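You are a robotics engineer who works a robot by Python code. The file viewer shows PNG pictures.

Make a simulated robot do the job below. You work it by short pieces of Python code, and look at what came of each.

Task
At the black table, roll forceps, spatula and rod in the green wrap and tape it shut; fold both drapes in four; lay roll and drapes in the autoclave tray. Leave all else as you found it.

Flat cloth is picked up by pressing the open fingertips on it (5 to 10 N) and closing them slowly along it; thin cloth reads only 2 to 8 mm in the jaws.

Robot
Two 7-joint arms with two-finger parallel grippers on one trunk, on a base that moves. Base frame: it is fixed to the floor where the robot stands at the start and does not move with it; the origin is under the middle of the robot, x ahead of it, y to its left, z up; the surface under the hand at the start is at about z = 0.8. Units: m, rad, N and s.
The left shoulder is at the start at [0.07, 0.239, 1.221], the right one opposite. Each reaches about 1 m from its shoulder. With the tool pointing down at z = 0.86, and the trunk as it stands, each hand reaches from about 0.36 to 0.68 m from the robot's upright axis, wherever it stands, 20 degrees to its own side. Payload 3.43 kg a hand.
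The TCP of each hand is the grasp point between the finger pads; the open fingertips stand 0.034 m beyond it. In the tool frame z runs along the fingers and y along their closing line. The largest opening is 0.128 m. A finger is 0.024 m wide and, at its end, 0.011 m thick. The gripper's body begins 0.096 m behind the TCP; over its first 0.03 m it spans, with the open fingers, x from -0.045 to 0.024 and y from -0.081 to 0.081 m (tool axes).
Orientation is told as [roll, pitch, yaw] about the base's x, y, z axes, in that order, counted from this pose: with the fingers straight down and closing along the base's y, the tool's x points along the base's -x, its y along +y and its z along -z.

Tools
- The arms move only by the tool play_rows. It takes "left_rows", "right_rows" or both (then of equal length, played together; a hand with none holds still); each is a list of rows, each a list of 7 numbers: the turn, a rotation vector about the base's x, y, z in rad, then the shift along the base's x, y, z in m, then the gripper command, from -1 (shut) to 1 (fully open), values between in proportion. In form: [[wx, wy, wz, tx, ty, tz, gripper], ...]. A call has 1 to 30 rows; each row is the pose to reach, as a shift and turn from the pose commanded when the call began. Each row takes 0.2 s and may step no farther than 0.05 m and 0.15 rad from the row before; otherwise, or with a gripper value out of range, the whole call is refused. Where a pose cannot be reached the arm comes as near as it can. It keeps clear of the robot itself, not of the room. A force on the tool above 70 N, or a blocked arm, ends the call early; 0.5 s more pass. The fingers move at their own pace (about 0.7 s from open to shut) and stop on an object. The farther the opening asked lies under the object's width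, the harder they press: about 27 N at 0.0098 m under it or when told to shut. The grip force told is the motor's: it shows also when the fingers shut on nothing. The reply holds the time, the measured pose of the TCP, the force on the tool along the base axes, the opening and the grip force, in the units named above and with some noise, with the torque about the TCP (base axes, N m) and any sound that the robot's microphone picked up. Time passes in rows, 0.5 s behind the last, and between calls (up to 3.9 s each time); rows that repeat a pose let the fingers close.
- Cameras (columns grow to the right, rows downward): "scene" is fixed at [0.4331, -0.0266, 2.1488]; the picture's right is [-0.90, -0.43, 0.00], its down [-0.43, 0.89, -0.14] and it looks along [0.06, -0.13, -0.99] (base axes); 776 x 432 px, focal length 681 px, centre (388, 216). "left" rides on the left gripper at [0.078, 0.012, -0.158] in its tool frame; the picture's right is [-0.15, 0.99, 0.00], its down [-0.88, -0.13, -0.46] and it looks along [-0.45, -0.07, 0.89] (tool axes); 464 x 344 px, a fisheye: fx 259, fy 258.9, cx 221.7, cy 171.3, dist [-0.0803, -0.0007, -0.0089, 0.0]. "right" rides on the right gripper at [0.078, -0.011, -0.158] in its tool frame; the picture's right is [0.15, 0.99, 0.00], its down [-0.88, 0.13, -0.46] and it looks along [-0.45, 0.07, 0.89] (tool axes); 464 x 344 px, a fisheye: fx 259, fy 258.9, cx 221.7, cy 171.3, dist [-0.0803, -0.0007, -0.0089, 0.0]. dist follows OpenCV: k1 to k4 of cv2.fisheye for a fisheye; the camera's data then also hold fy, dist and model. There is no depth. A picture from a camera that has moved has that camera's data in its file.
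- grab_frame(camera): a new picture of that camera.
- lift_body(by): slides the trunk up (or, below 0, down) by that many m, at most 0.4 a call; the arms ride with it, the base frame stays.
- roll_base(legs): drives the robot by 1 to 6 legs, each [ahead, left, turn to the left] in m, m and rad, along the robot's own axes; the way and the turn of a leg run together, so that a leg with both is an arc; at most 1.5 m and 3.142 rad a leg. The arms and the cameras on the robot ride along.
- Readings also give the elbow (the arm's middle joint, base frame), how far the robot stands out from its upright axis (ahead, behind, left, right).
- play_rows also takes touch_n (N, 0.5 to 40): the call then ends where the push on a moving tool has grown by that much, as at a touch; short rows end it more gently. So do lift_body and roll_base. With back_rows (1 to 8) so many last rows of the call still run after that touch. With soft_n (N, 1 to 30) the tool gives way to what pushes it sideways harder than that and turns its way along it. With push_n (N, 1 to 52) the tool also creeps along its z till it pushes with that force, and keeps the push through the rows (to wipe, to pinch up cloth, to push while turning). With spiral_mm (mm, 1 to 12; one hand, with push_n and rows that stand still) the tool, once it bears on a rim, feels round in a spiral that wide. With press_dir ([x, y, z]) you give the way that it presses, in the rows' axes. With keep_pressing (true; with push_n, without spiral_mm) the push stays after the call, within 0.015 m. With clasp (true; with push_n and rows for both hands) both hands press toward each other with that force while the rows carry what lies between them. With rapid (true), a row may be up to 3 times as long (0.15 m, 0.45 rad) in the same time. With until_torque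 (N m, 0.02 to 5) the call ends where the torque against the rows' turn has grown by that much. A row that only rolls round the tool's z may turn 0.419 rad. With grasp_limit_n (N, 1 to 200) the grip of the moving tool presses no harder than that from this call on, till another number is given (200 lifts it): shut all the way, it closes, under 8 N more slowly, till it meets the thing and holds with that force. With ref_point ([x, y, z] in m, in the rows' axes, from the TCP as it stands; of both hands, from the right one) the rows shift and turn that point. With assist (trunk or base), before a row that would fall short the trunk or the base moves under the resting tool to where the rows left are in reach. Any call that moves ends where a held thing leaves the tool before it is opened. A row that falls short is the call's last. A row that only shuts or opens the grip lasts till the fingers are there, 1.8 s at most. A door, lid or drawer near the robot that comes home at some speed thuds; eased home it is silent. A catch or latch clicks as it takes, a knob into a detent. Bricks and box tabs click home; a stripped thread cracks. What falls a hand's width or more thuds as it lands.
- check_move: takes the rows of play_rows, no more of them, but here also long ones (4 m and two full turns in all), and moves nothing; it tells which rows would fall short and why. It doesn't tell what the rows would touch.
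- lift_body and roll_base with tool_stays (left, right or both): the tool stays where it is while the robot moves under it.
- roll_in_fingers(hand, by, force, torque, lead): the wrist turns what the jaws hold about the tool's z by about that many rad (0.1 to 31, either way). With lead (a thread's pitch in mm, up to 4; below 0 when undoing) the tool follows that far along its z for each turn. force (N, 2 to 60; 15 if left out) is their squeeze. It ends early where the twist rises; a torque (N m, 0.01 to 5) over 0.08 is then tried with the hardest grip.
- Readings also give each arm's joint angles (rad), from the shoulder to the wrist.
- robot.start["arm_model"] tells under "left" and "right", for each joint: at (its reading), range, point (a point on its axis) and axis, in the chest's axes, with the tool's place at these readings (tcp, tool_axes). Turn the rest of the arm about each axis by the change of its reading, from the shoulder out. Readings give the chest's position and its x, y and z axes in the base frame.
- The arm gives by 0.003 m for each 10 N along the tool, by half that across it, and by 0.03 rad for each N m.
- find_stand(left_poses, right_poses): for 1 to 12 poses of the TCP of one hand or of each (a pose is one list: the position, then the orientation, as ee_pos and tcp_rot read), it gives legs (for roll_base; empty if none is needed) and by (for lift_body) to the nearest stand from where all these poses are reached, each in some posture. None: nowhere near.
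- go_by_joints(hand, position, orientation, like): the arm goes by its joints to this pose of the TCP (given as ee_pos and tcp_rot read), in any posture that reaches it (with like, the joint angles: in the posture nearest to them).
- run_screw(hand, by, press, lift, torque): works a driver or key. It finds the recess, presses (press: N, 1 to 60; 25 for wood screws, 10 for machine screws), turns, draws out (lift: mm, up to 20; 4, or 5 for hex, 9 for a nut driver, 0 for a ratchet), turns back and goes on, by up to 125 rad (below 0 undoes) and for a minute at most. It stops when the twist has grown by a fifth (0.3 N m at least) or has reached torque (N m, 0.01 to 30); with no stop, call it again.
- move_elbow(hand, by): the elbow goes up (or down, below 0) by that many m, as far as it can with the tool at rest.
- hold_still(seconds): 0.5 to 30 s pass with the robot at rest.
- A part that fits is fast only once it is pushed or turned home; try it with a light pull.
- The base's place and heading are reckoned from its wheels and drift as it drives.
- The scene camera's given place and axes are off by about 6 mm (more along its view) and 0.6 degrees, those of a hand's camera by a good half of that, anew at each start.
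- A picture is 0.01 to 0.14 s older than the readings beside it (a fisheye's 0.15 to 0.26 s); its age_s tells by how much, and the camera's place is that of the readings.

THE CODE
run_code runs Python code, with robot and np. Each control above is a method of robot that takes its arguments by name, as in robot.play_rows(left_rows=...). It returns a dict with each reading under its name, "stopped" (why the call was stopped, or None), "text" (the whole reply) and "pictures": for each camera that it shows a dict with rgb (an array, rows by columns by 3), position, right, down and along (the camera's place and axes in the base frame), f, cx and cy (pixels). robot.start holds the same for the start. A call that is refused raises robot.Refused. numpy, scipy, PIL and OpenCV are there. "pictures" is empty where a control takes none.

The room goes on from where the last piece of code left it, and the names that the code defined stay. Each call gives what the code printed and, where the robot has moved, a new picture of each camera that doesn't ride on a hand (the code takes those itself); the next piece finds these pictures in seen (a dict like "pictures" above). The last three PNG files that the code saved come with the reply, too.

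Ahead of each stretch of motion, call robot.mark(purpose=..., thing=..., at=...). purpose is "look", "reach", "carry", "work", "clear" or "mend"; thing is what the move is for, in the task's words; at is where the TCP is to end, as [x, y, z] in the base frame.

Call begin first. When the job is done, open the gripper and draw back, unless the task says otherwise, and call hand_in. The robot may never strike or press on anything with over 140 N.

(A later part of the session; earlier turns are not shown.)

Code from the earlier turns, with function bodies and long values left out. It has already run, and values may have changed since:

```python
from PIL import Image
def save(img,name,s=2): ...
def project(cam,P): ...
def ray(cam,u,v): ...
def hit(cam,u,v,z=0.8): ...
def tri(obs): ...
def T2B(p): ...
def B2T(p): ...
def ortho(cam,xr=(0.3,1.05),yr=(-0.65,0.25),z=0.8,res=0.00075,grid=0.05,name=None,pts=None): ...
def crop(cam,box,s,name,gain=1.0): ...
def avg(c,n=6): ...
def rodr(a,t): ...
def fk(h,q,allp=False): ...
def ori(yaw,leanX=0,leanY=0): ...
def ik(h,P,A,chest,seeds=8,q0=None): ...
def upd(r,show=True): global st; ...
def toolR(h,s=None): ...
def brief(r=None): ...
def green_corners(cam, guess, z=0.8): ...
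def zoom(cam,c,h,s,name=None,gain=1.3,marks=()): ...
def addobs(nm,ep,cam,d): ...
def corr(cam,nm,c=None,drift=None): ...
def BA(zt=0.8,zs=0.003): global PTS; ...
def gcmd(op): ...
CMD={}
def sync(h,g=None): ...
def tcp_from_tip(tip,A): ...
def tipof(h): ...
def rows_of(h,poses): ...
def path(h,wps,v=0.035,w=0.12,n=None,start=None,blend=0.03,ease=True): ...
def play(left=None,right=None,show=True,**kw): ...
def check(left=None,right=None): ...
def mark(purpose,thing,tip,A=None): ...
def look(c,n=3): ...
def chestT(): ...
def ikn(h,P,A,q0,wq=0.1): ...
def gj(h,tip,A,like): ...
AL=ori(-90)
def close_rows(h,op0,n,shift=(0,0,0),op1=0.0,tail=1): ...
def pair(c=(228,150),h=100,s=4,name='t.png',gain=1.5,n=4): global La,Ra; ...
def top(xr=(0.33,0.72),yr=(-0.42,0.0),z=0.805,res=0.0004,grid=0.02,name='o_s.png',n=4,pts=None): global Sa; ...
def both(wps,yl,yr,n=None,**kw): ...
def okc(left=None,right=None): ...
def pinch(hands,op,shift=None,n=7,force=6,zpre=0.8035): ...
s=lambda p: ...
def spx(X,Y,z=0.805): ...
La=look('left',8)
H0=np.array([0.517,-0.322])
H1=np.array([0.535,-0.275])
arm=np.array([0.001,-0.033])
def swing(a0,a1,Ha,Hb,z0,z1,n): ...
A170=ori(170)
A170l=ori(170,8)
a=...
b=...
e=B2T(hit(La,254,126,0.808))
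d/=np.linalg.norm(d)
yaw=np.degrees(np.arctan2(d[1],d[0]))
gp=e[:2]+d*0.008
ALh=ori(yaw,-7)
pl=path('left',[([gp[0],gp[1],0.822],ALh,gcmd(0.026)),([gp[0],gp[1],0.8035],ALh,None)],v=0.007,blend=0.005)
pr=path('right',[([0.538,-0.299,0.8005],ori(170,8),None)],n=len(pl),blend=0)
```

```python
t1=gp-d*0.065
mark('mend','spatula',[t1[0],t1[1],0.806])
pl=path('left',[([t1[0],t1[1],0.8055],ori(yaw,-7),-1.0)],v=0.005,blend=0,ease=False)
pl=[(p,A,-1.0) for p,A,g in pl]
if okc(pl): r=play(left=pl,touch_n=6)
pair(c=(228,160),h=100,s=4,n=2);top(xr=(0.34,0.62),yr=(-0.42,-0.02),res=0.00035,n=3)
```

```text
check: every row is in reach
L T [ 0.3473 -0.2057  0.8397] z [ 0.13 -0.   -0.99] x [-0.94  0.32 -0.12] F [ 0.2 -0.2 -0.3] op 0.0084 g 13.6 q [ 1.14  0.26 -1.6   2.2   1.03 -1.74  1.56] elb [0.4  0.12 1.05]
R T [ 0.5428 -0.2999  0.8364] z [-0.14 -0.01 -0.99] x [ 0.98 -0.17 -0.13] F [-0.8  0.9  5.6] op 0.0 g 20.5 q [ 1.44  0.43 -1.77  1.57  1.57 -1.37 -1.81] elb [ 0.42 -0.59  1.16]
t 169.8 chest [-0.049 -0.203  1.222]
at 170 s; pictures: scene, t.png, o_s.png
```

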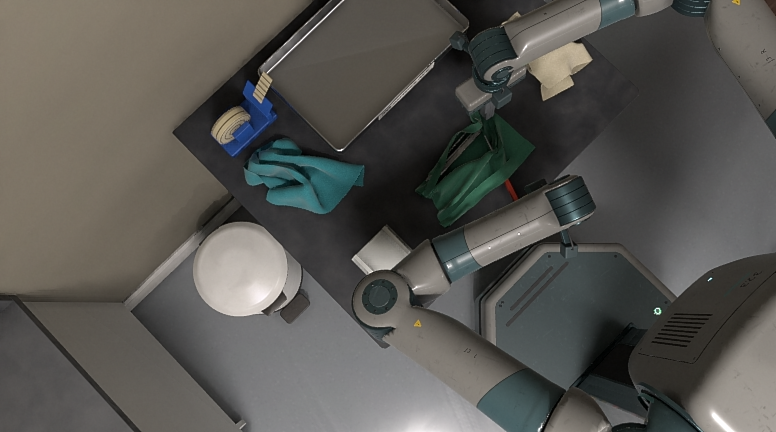

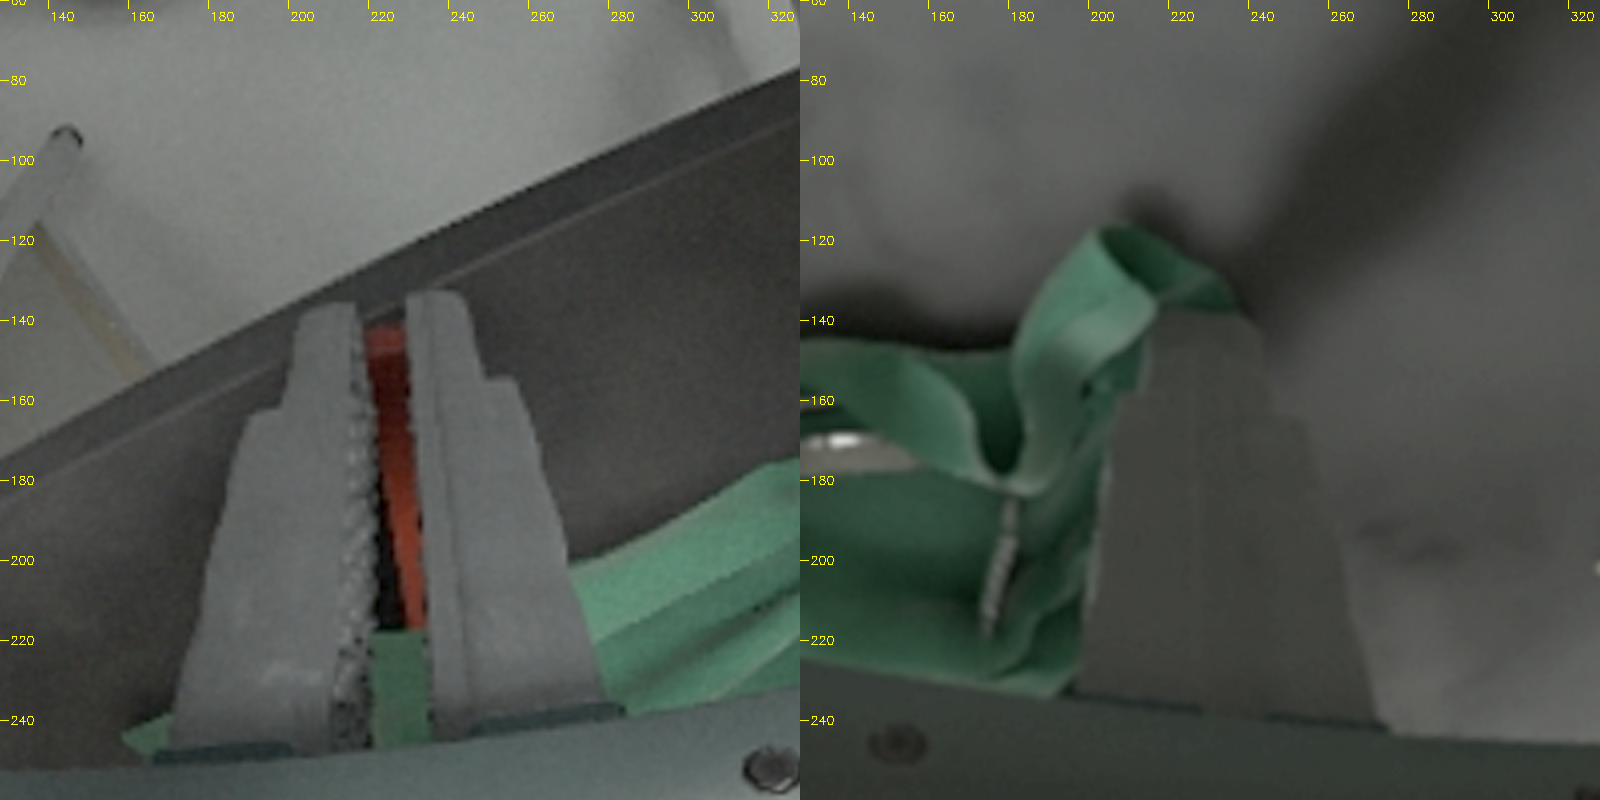

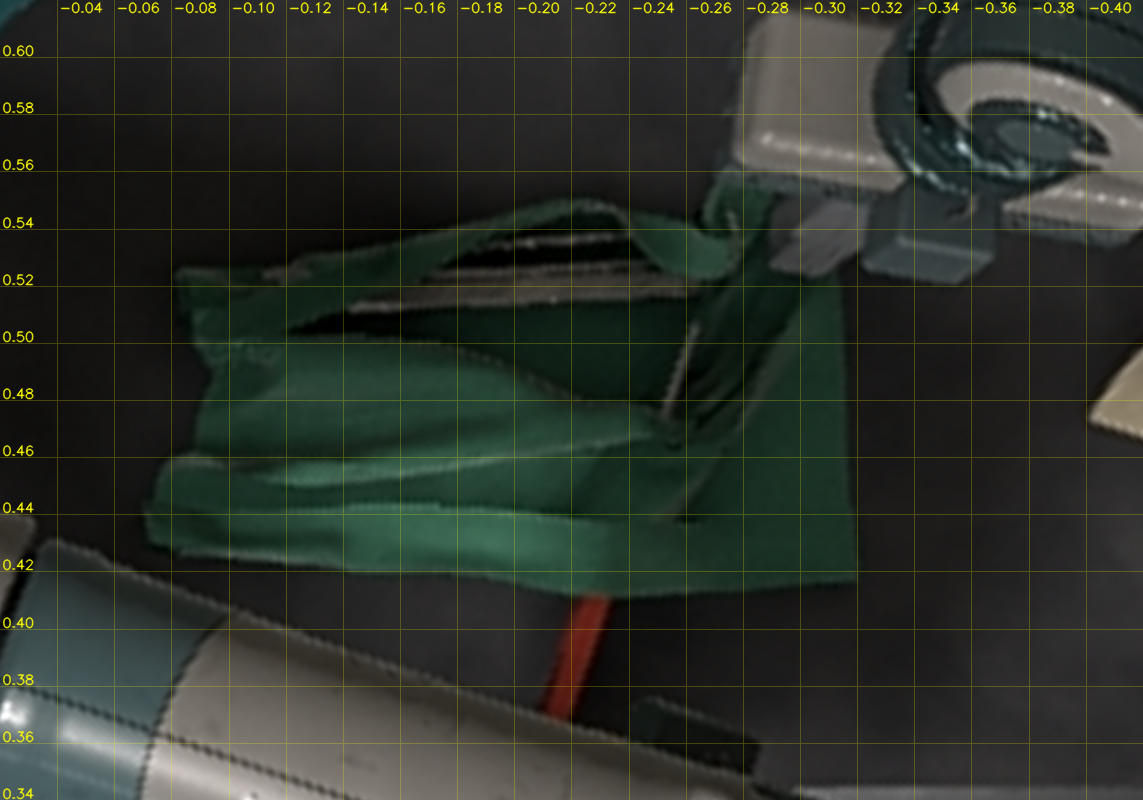

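```python
t2=t1-d*0.055
mark('mend','spatula',[t2[0],t2[1],0.806])
pl=path('left',[([t2[0],t2[1],0.8055],ori(yaw,-7),-1.0)],v=0.005,blend=0,ease=False)
if okc(pl): r=play(left=pl,touch_n=6)
pair(c=(228,160),h=100,s=4,n=2);top(xr=(0.34,0.62),yr=(-0.42,-0.02),res=0.00035,n=3)
```

```text
check: every row is in reach
L T [ 0.2952 -0.1873  0.8395] z [ 0.12  0.01 -0.99] x [-0.94  0.32 -0.11] F [0.1 0.1 0.2] op 0.0084 g 13.0 q [ 1.16  0.26 -1.69  2.34  1.02 -1.75  1.73] elb [0.4  0.12 1.05]
R T [ 0.5428 -0.2999  0.8364] z [-0.14 -0.01 -0.99] x [ 0.98 -0.17 -0.13] F [-0.4  0.7  4.7] op 0.0 g 21.2 q [ 1.45  0.43 -1.79  1.57  1.58 -1.36 -1.81] elb [ 0.42 -0.59  1.16]
t 173.2 chest [-0.049 -0.203  1.222]
at 173 s; pictures: scene, t.png, o_s.png
```

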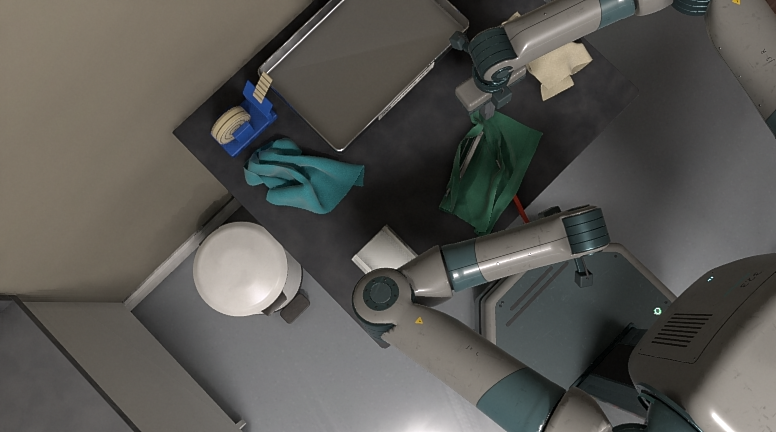

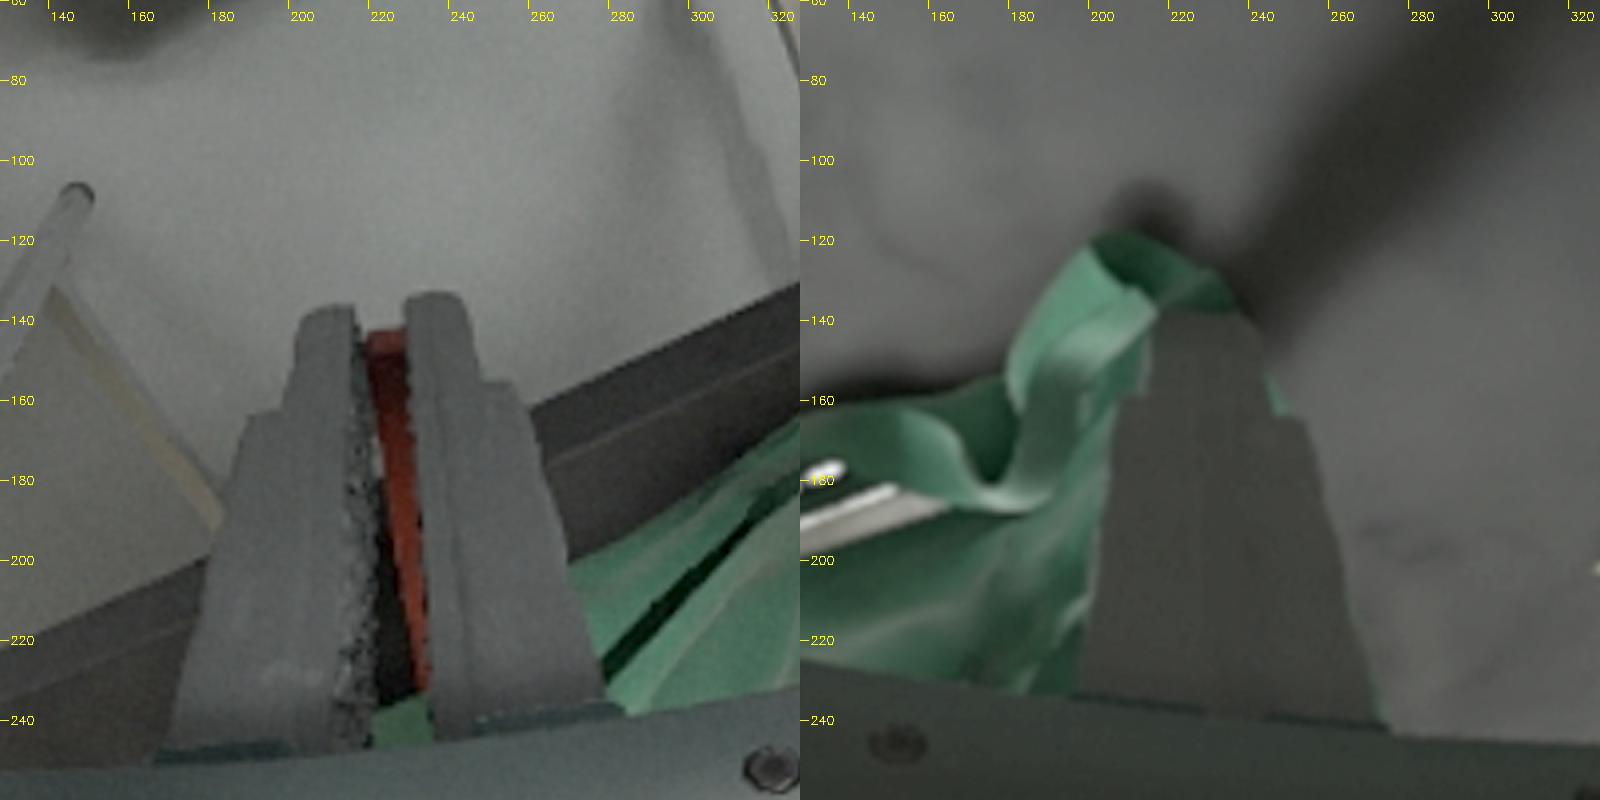

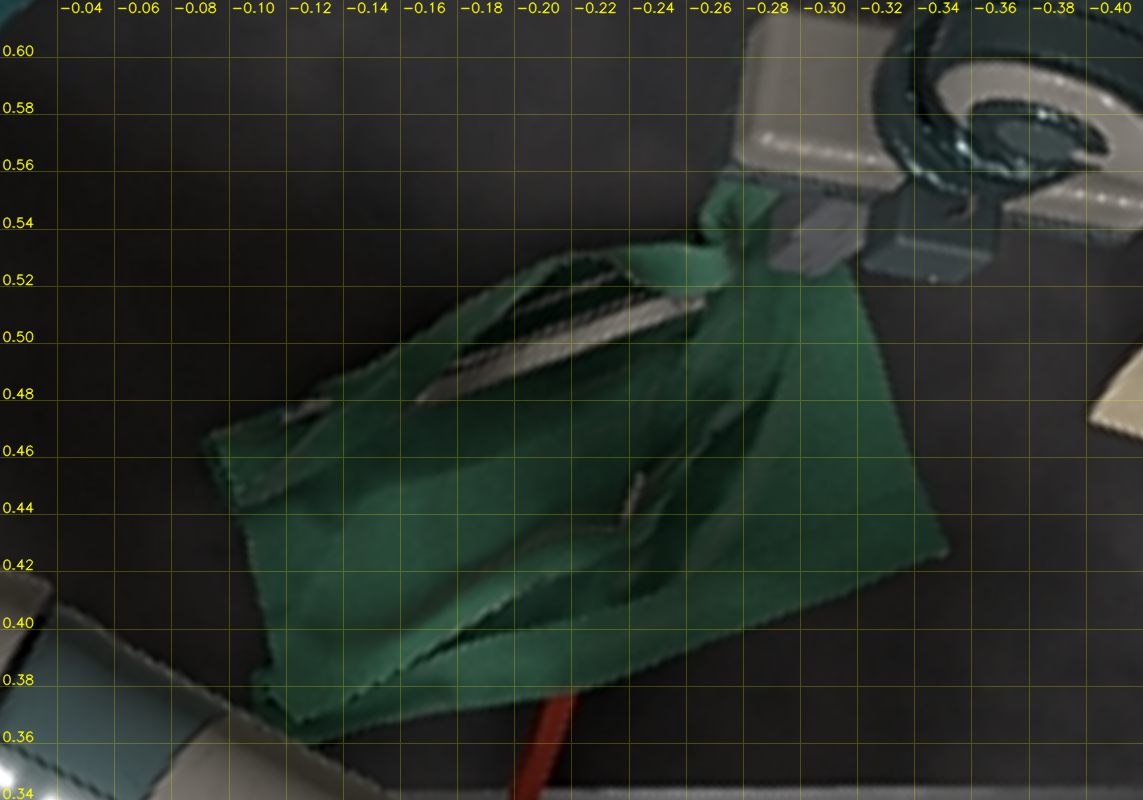

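```python
mark('mend','spatula',[0.28,-0.135,0.806])
pl=path('left',[([0.279,-0.176,0.8055],ori(-22,-7),-1.0),([0.272,-0.14,0.8065],rodr([0,0,1],np.radians(-14))@ori(yaw,-7),-1.0)],v=0.006,blend=0.01,ease=False)
if okc(pl): r=play(left=pl,touch_n=6)
pair(c=(228,160),h=100,s=4,n=2);top(xr=(0.30,0.62),yr=(-0.42,-0.02),res=0.00035,n=3)
```

```text
check: every row is in reach
L T [ 0.2678 -0.1382  0.8402] z [ 0.12 -0.03 -0.99] x [-0.83  0.54 -0.11] F [-0.1 -0.   0.2] op 0.0084 g 13.6 q [ 1.18  0.38 -1.77  2.5   0.96 -1.7   1.54] elb [0.39 0.17 1.06]
R T [ 0.5429 -0.3     0.8364] z [-0.14 -0.01 -0.99] x [ 0.98 -0.17 -0.13] F [-0.6  0.5  5. ] op 0.0 g 21.5 q [ 1.45  0.42 -1.79  1.57  1.58 -1.36 -1.81] elb [ 0.42 -0.59  1.16]
t 176.2 chest [-0.049 -0.202  1.222]
at 176 s; pictures: scene, t.png, o_s.png
```

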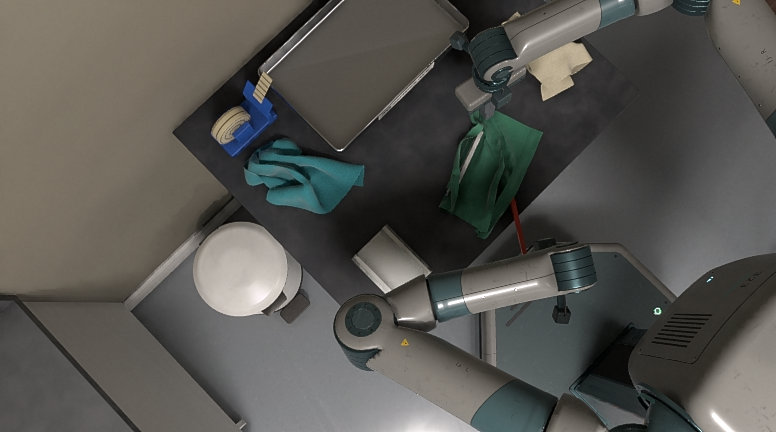

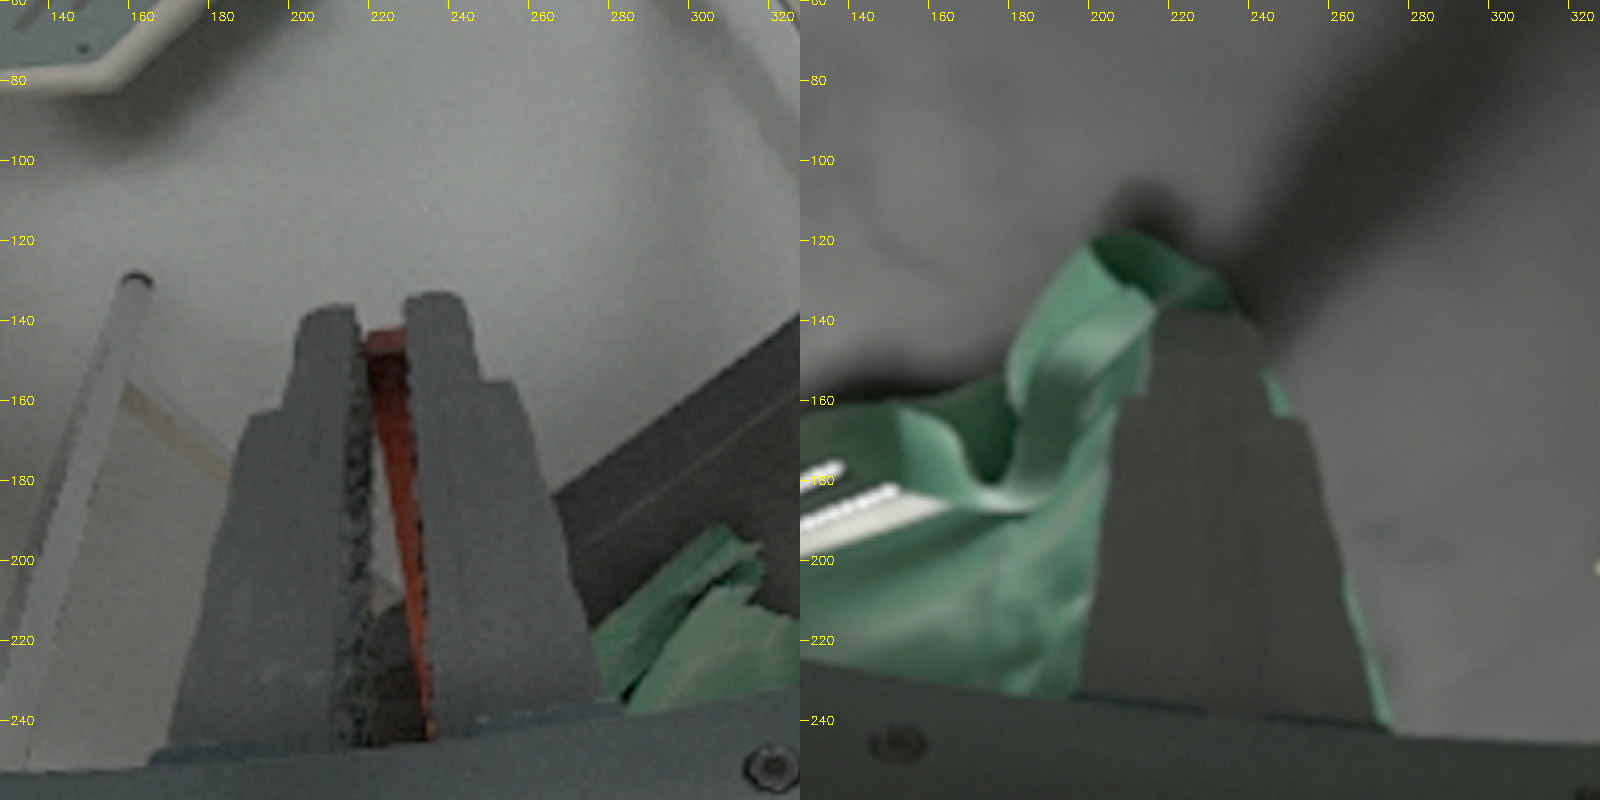

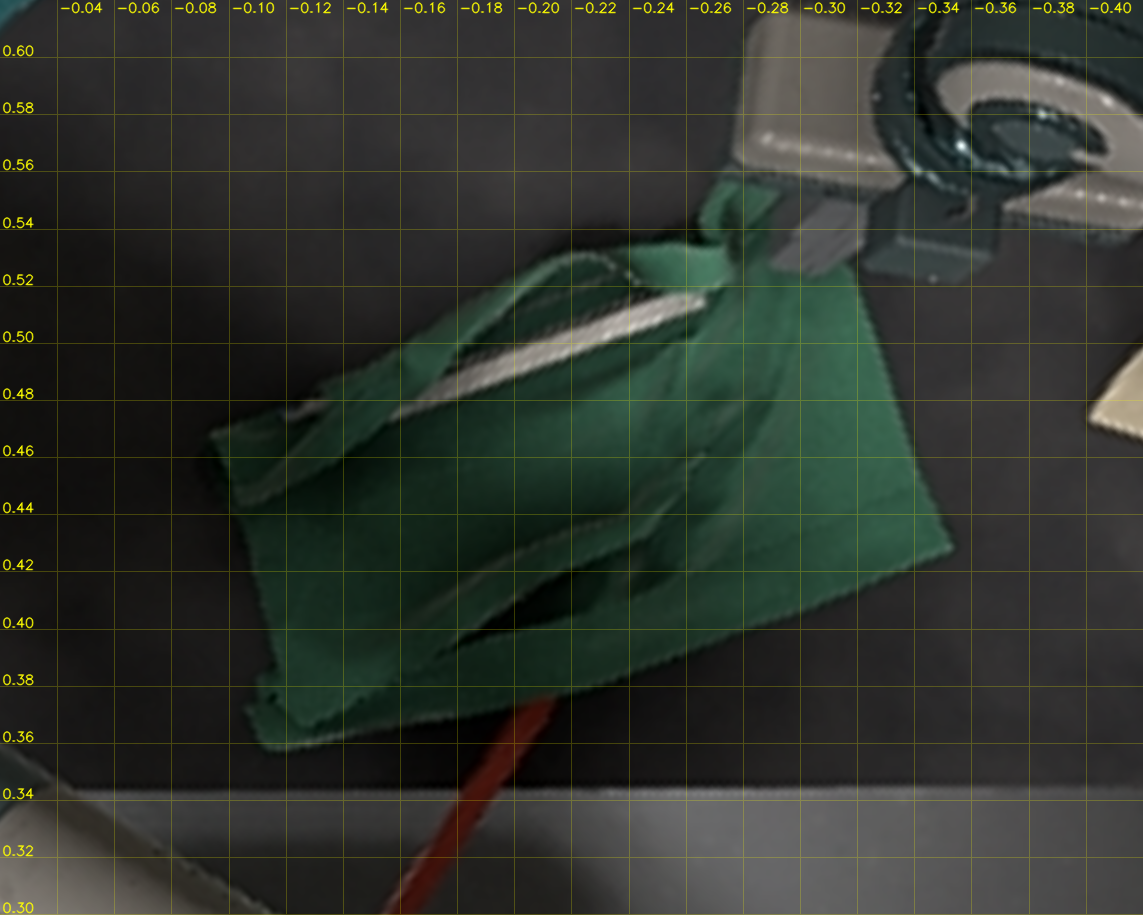

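```python
mark('mend','spatula',[0.452,0.132,0.82])
Ab=ori(yaw,-7)
def Ay(y,roll=0): return rodr([0,1,0],np.radians(-roll))@rodr([0,0,1],np.radians(y-yaw))@Ab
pl=path('left',[([0.29,-0.09,0.8075],Ay(-58),-1.0),([0.315,-0.04,0.812],Ay(-82),None),([0.335,0.03,0.85],Ay(-90),None),([0.44,0.132,0.86],Ay(-90,45),None),([0.452,0.132,0.828],Ay(-90,58),None)],v=0.022,blend=0.015)
if okc(pl): r=play(left=pl)
La=look('left',4);save(La['rgb'],'l.png',2);top(xr=(0.30,0.62),yr=(-0.42,0.18),res=0.0005,n=3)
```

```text
check: left hand would fall short: row 6, 16, 17, 18, 19, 20, 21, 22, 23, 24, 25 (row 6: joint 4 at its end (1 is at the shoulder); short by 0.015 m and 0.122 rad; another posture of the arm reaches the last pose; with assist the robot looks for a place from which the rows are in reach)
at 176 s; pictures: scene, l.png, o_s.png
```

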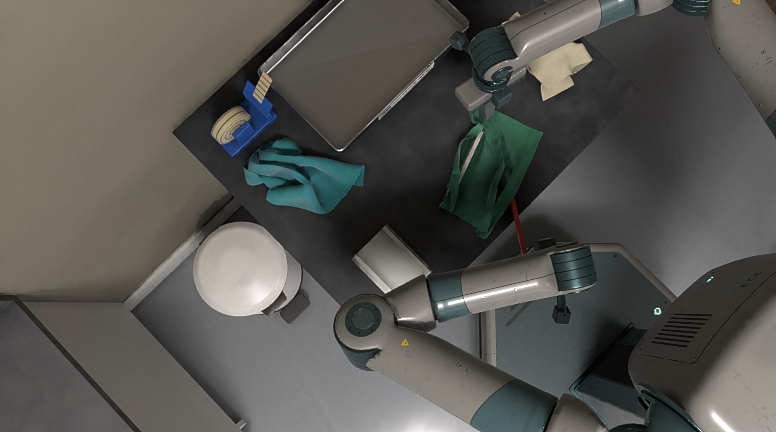

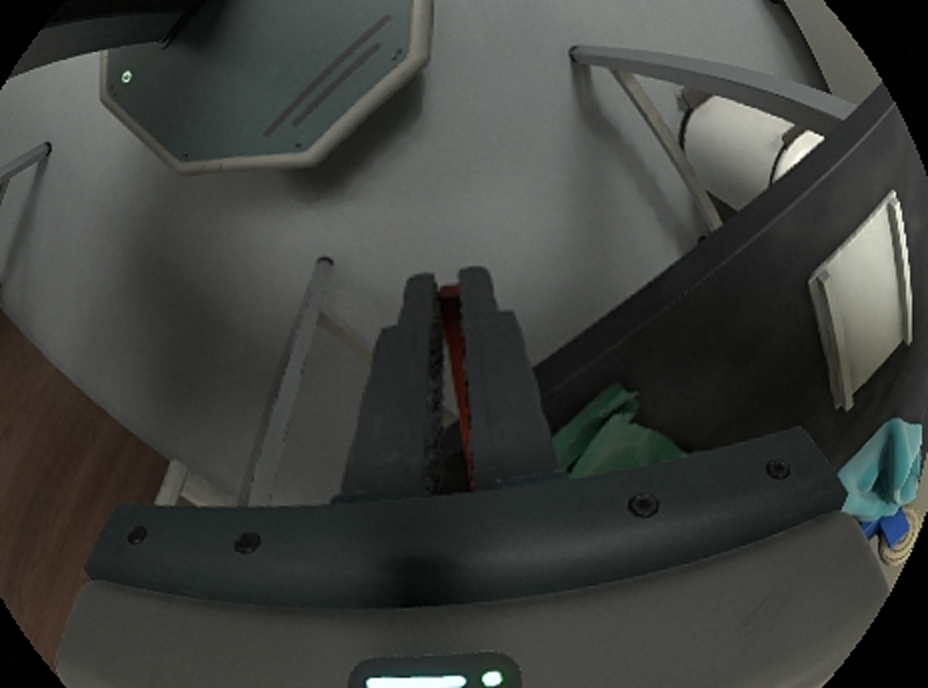

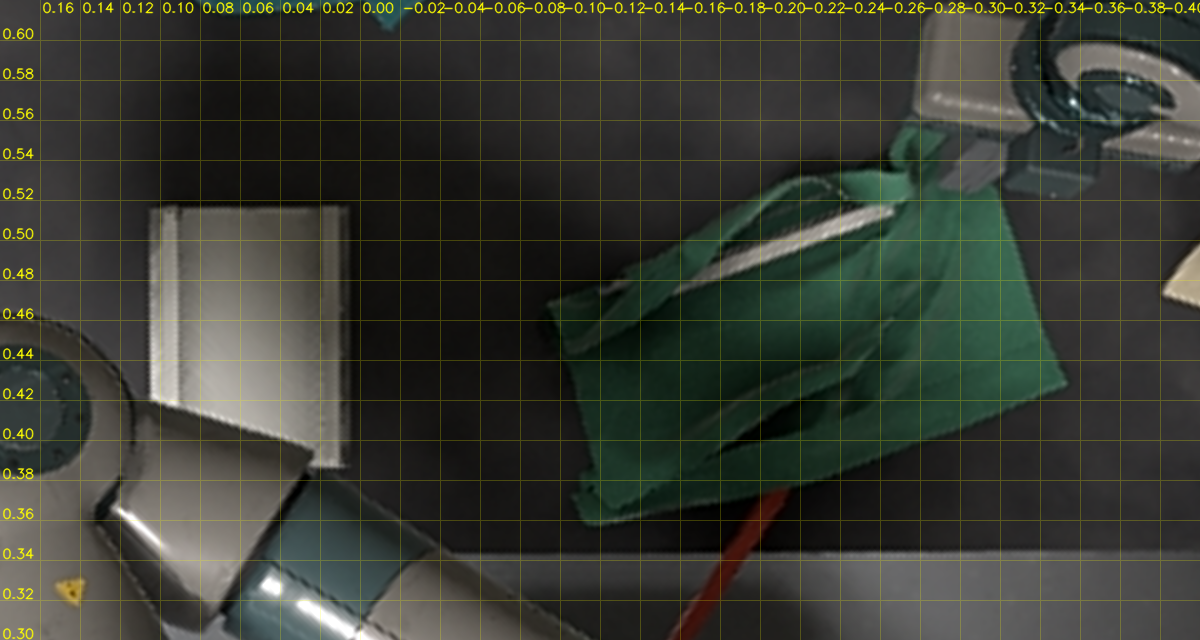

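```python
pl=path('left',[([0.315,-0.10,0.8075],Ay(-62),-1.0),([0.345,-0.05,0.812],Ay(-86),None),([0.385,0.02,0.85],Ay(-90),None),([0.44,0.132,0.86],Ay(-90,-40),None),([0.44,0.132,0.83],Ay(-90,-57),None)],v=0.022,blend=0.015)
if okc(pl):
    r=play(left=pl)
    La=look('left',4);save(La['rgb'],'l.png',2);top(xr=(0.30,0.62),yr=(-0.42,0.18),res=0.0005,n=3)
```

```text
check: every row is in reach
L T [0.4676 0.1367 0.8497] z [-0.81 -0.11 -0.58] x [-0.09  0.99 -0.06] F [ 1.2 -1.7 -0.3] op 0.0084 g 13.7 q [ 1.39  0.61 -1.96  1.07  2.18 -1.9  -1.11] elb [0.37 0.26 1.15]
R T [ 0.5431 -0.2995  0.8364] z [-0.14 -0.01 -0.99] x [ 0.98 -0.17 -0.13] F [-0.2 -0.2  4.6] op 0.0 g 20.9 q [ 1.44  0.43 -1.79  1.57  1.57 -1.36 -1.81] elb [ 0.42 -0.59  1.17]
t 181.9 chest [-0.048 -0.202  1.223]
at 182 s; pictures: scene, l.png, o_s.png
```

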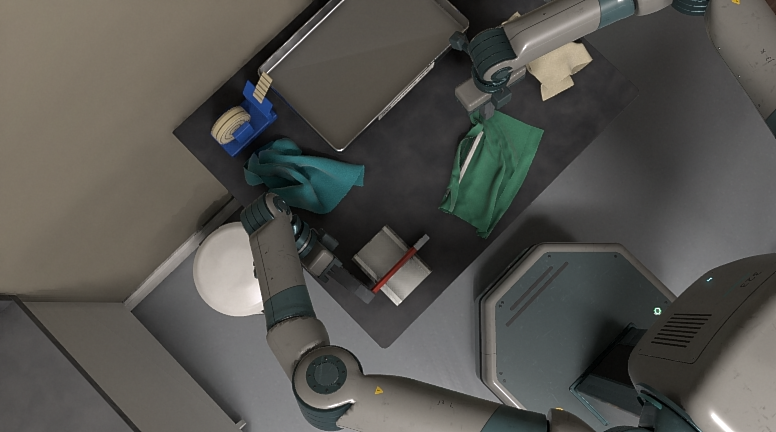

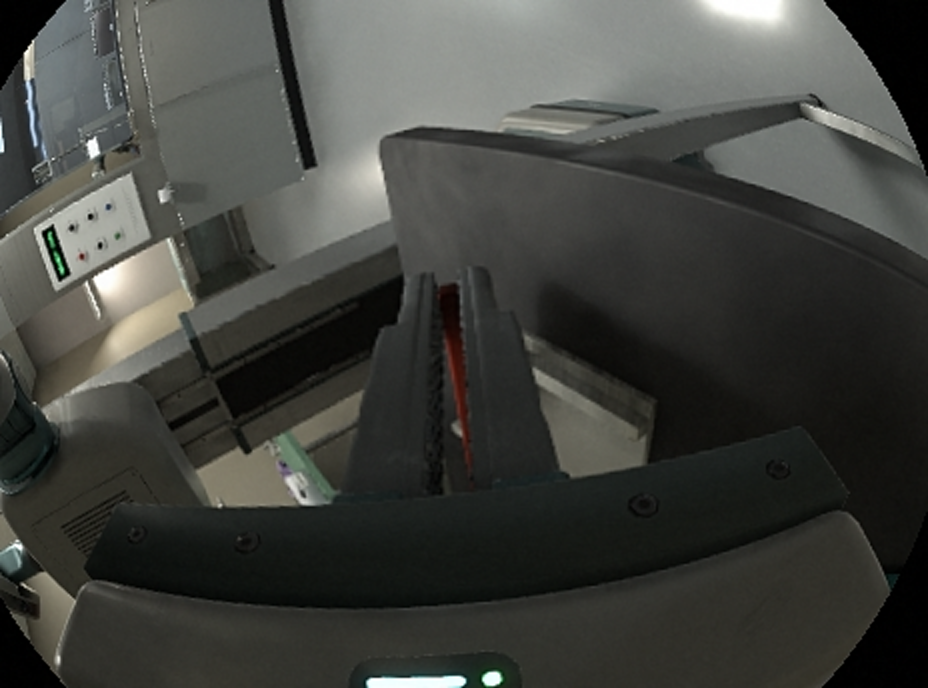

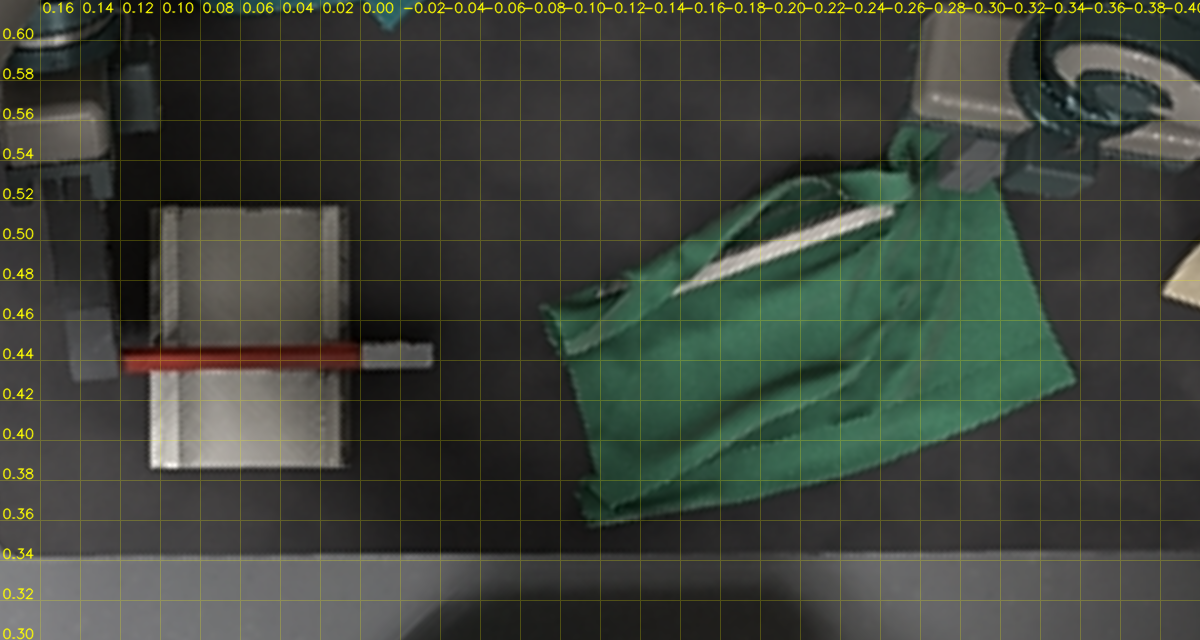

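```python
A57=CMD['left']['A']
mark('mend','spatula',[0.44,0.132,0.8205])
pl=path('left',[([0.44,0.134,0.8205],A57,-1.0)],n=4,blend=0)
g=gcmd(0.017)
pl+=[(pl[-1][0],A57,g)]*2
pl+=path('left',[([0.44,0.165,0.822],A57,g),([0.45,0.16,0.87],ori(-90,40),None)],v=0.015,blend=0.008,start=s(pl))
r=play(left=pl,show=False)
mark('mend','green wrap',[0.46,-0.085,0.84])
pl=path('left',[([0.46,-0.05,0.87],ori(-75),gcmd(0.03)),([0.462,-0.085,0.845],ori(-70),None)],v=0.035,blend=0.02)
if okc(pl): r=play(left=pl)
La=look('left',6);zoom(La,(232,160),90,7,'l.png',gain=1.4);top(xr=(0.30,0.62),yr=(-0.42,0.18),res=0.0005,n=3)
ortho(La,(0.38,0.54),(-0.24,-0.05),0.808,0.0002,grid=0.01,name='r.png');
```

```text
check: every row is in reach
L T [ 0.4624 -0.085   0.8791] z [-0.  0. -1.] x [-0.34  0.94  0.  ] F [-0.1 -0.1  0.1] op 0.03 g 0.1 q [ 1.61  0.52 -1.94  2.    1.45 -1.24  0.26] elb [0.4  0.23 1.23]
R T [ 0.543  -0.2995  0.8364] z [-0.14 -0.01 -0.99] x [ 0.98 -0.17 -0.13] F [0.3 0.6 5.4] op 0.0 g 21.7 q [ 1.44  0.42 -1.79  1.57  1.57 -1.36 -1.82] elb [ 0.42 -0.59  1.17]
t 188.9 chest [-0.049 -0.202  1.228]
at 189 s; pictures: scene, l.png, o_s.png, r.png
```

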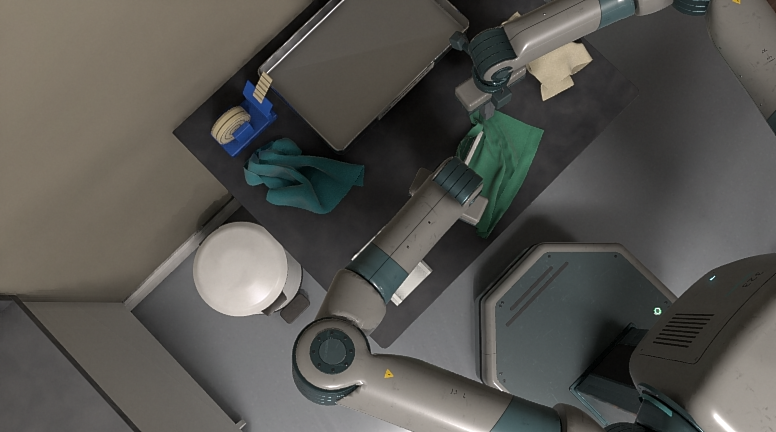

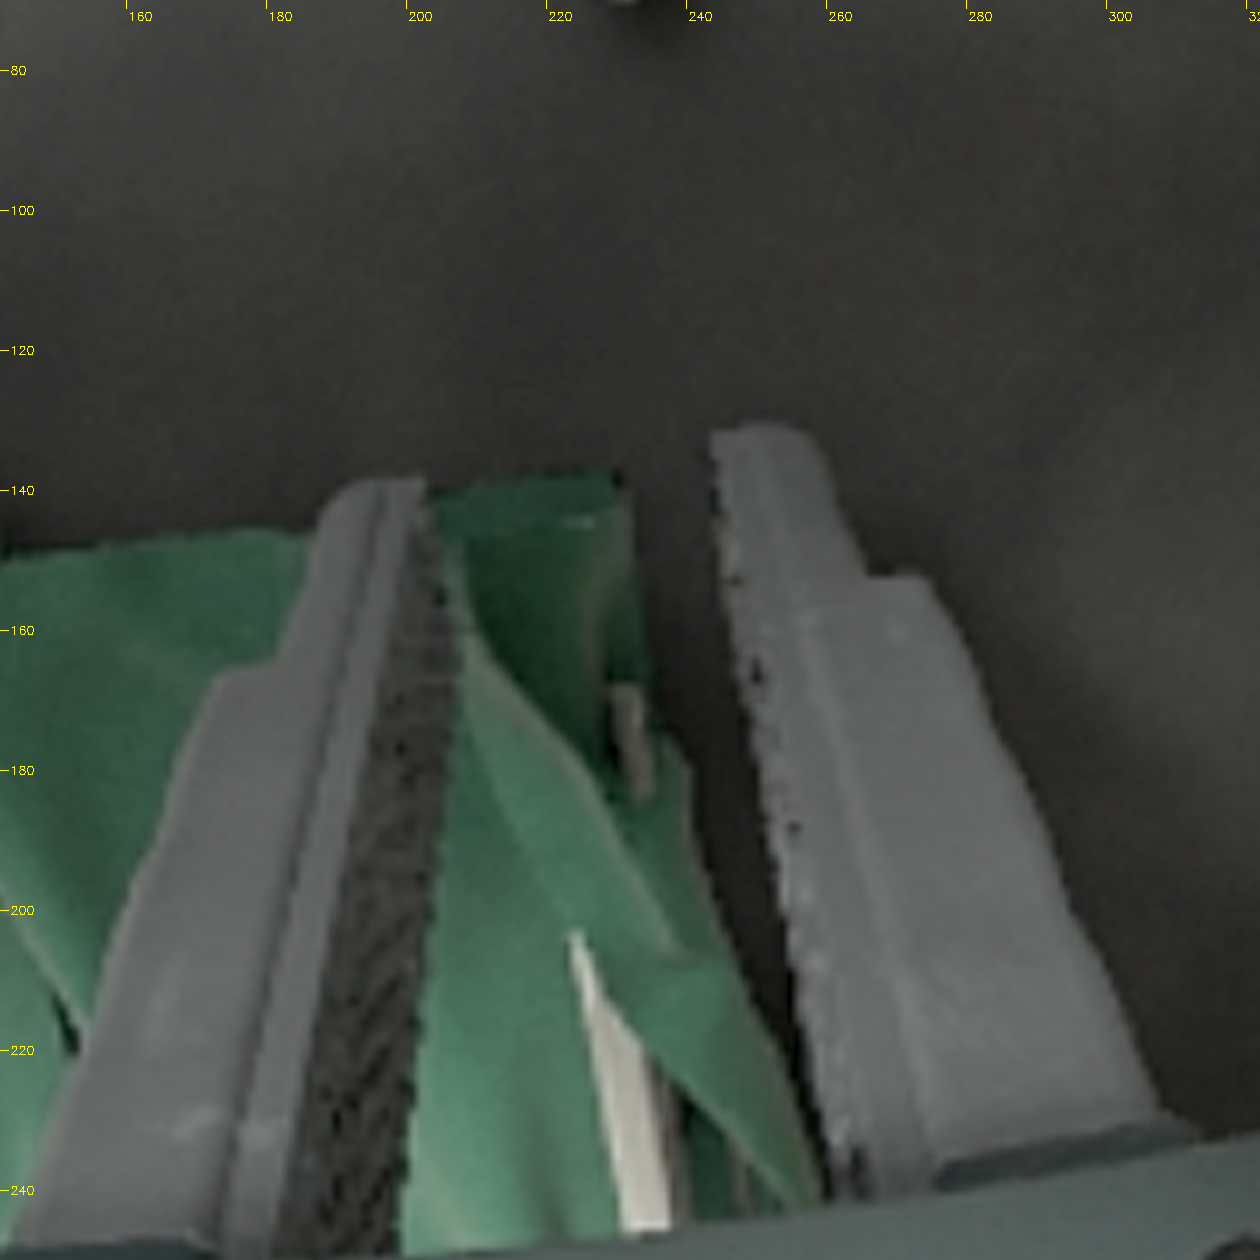

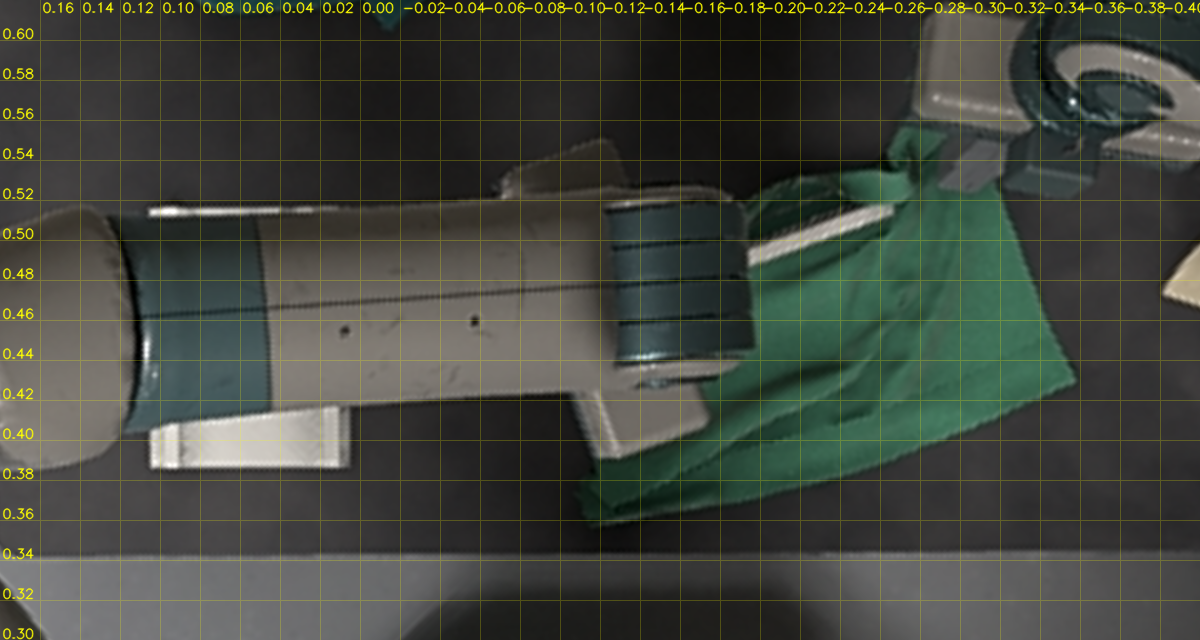

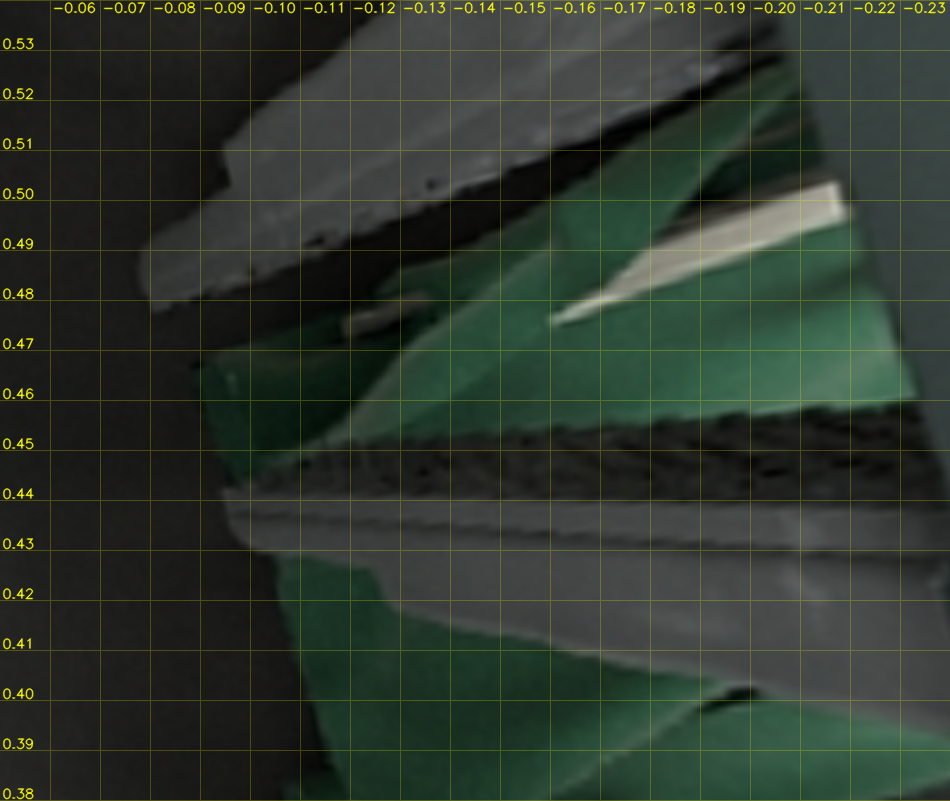

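```python
mark('mend','green wrap',[0.452,-0.108,0.8145])
Ac=ori(-60)
pl=path('left',[([0.452,-0.108,0.835],Ac,gcmd(0.03)),([0.452,-0.108,0.8145],Ac,None)],v=0.009,blend=0.008)
r=play(left=pl,show=False)
La=look('left',4);a=zoom(La,(228,150),60,6,gain=1.5)
r=play(left=close_rows('left',0.03,4,tail=1))
La=look('left',4);b=zoom(La,(228,150),60,6,gain=1.5)
Image.fromarray(np.hstack([a,b])).save('t.png')
```

```text
L T [ 0.4518 -0.1078  0.8484] z [ 0.  0. -1.] x [-0.5   0.87  0.  ] F [ 0.4 -0.2  0.4] op 0.0019 g 13.1 q [ 1.57  0.46 -1.96  1.99  1.39 -1.22  0.51] elb [0.41 0.2  1.21]
R T [ 0.543  -0.2996  0.8364] z [-0.14 -0.01 -0.99] x [ 0.98 -0.17 -0.13] F [-0.1  1.   5.3] op 0.0 g 21.0 q [ 1.44  0.42 -1.79  1.57  1.57 -1.36 -1.81] elb [ 0.42 -0.59  1.17]
t 197.0 chest [-0.049 -0.202  1.224]
at 197 s; pictures: scene, t.png
```

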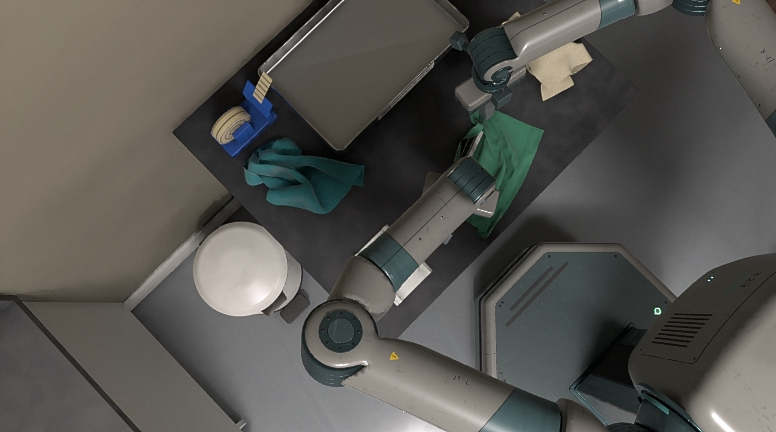

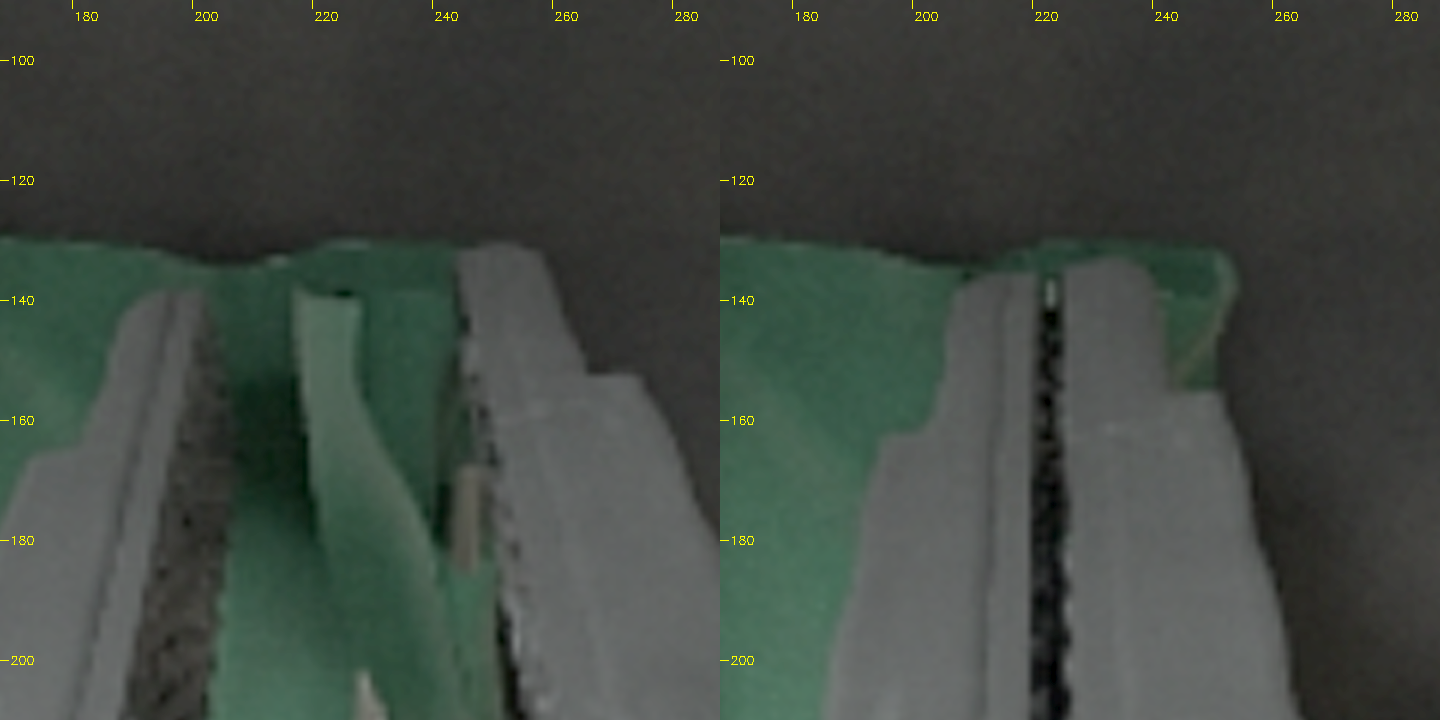

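```python
mark('mend','green wrap',[0.555,-0.075,0.812])
pl=path('left',[([0.47,-0.095,0.834],ori(-65),-1.0),([0.51,-0.08,0.83],ori(-80),None),([0.555,-0.075,0.812],ori(-90),None)],v=0.012,blend=0.012)
r=play(left=pl,touch_n=5)
pair(c=(228,160),h=100,s=4,n=2);top(xr=(0.34,0.62),yr=(-0.42,-0.02),res=0.00035,n=3)
```

```text
L T [ 0.5548 -0.0744  0.8458] z [-0. -0. -1.] x [-0.  1. -0.] F [ 0.   0.  -0.1] op 0.0019 g 13.2 q [ 1.56  0.46 -1.95  1.67  1.52 -1.19 -0.36] elb [0.41 0.21 1.21]
R T [ 0.543  -0.2996  0.8364] z [-0.14 -0.01 -0.99] x [ 0.98 -0.17 -0.13] F [-0.1  0.8  5.6] op 0.0 g 20.6 q [ 1.44  0.42 -1.79  1.57  1.57 -1.36 -1.81] elb [ 0.42 -0.59  1.17]
t 202.5 chest [-0.049 -0.202  1.226]
at 202 s; pictures: scene, t.png, o_s.png
```

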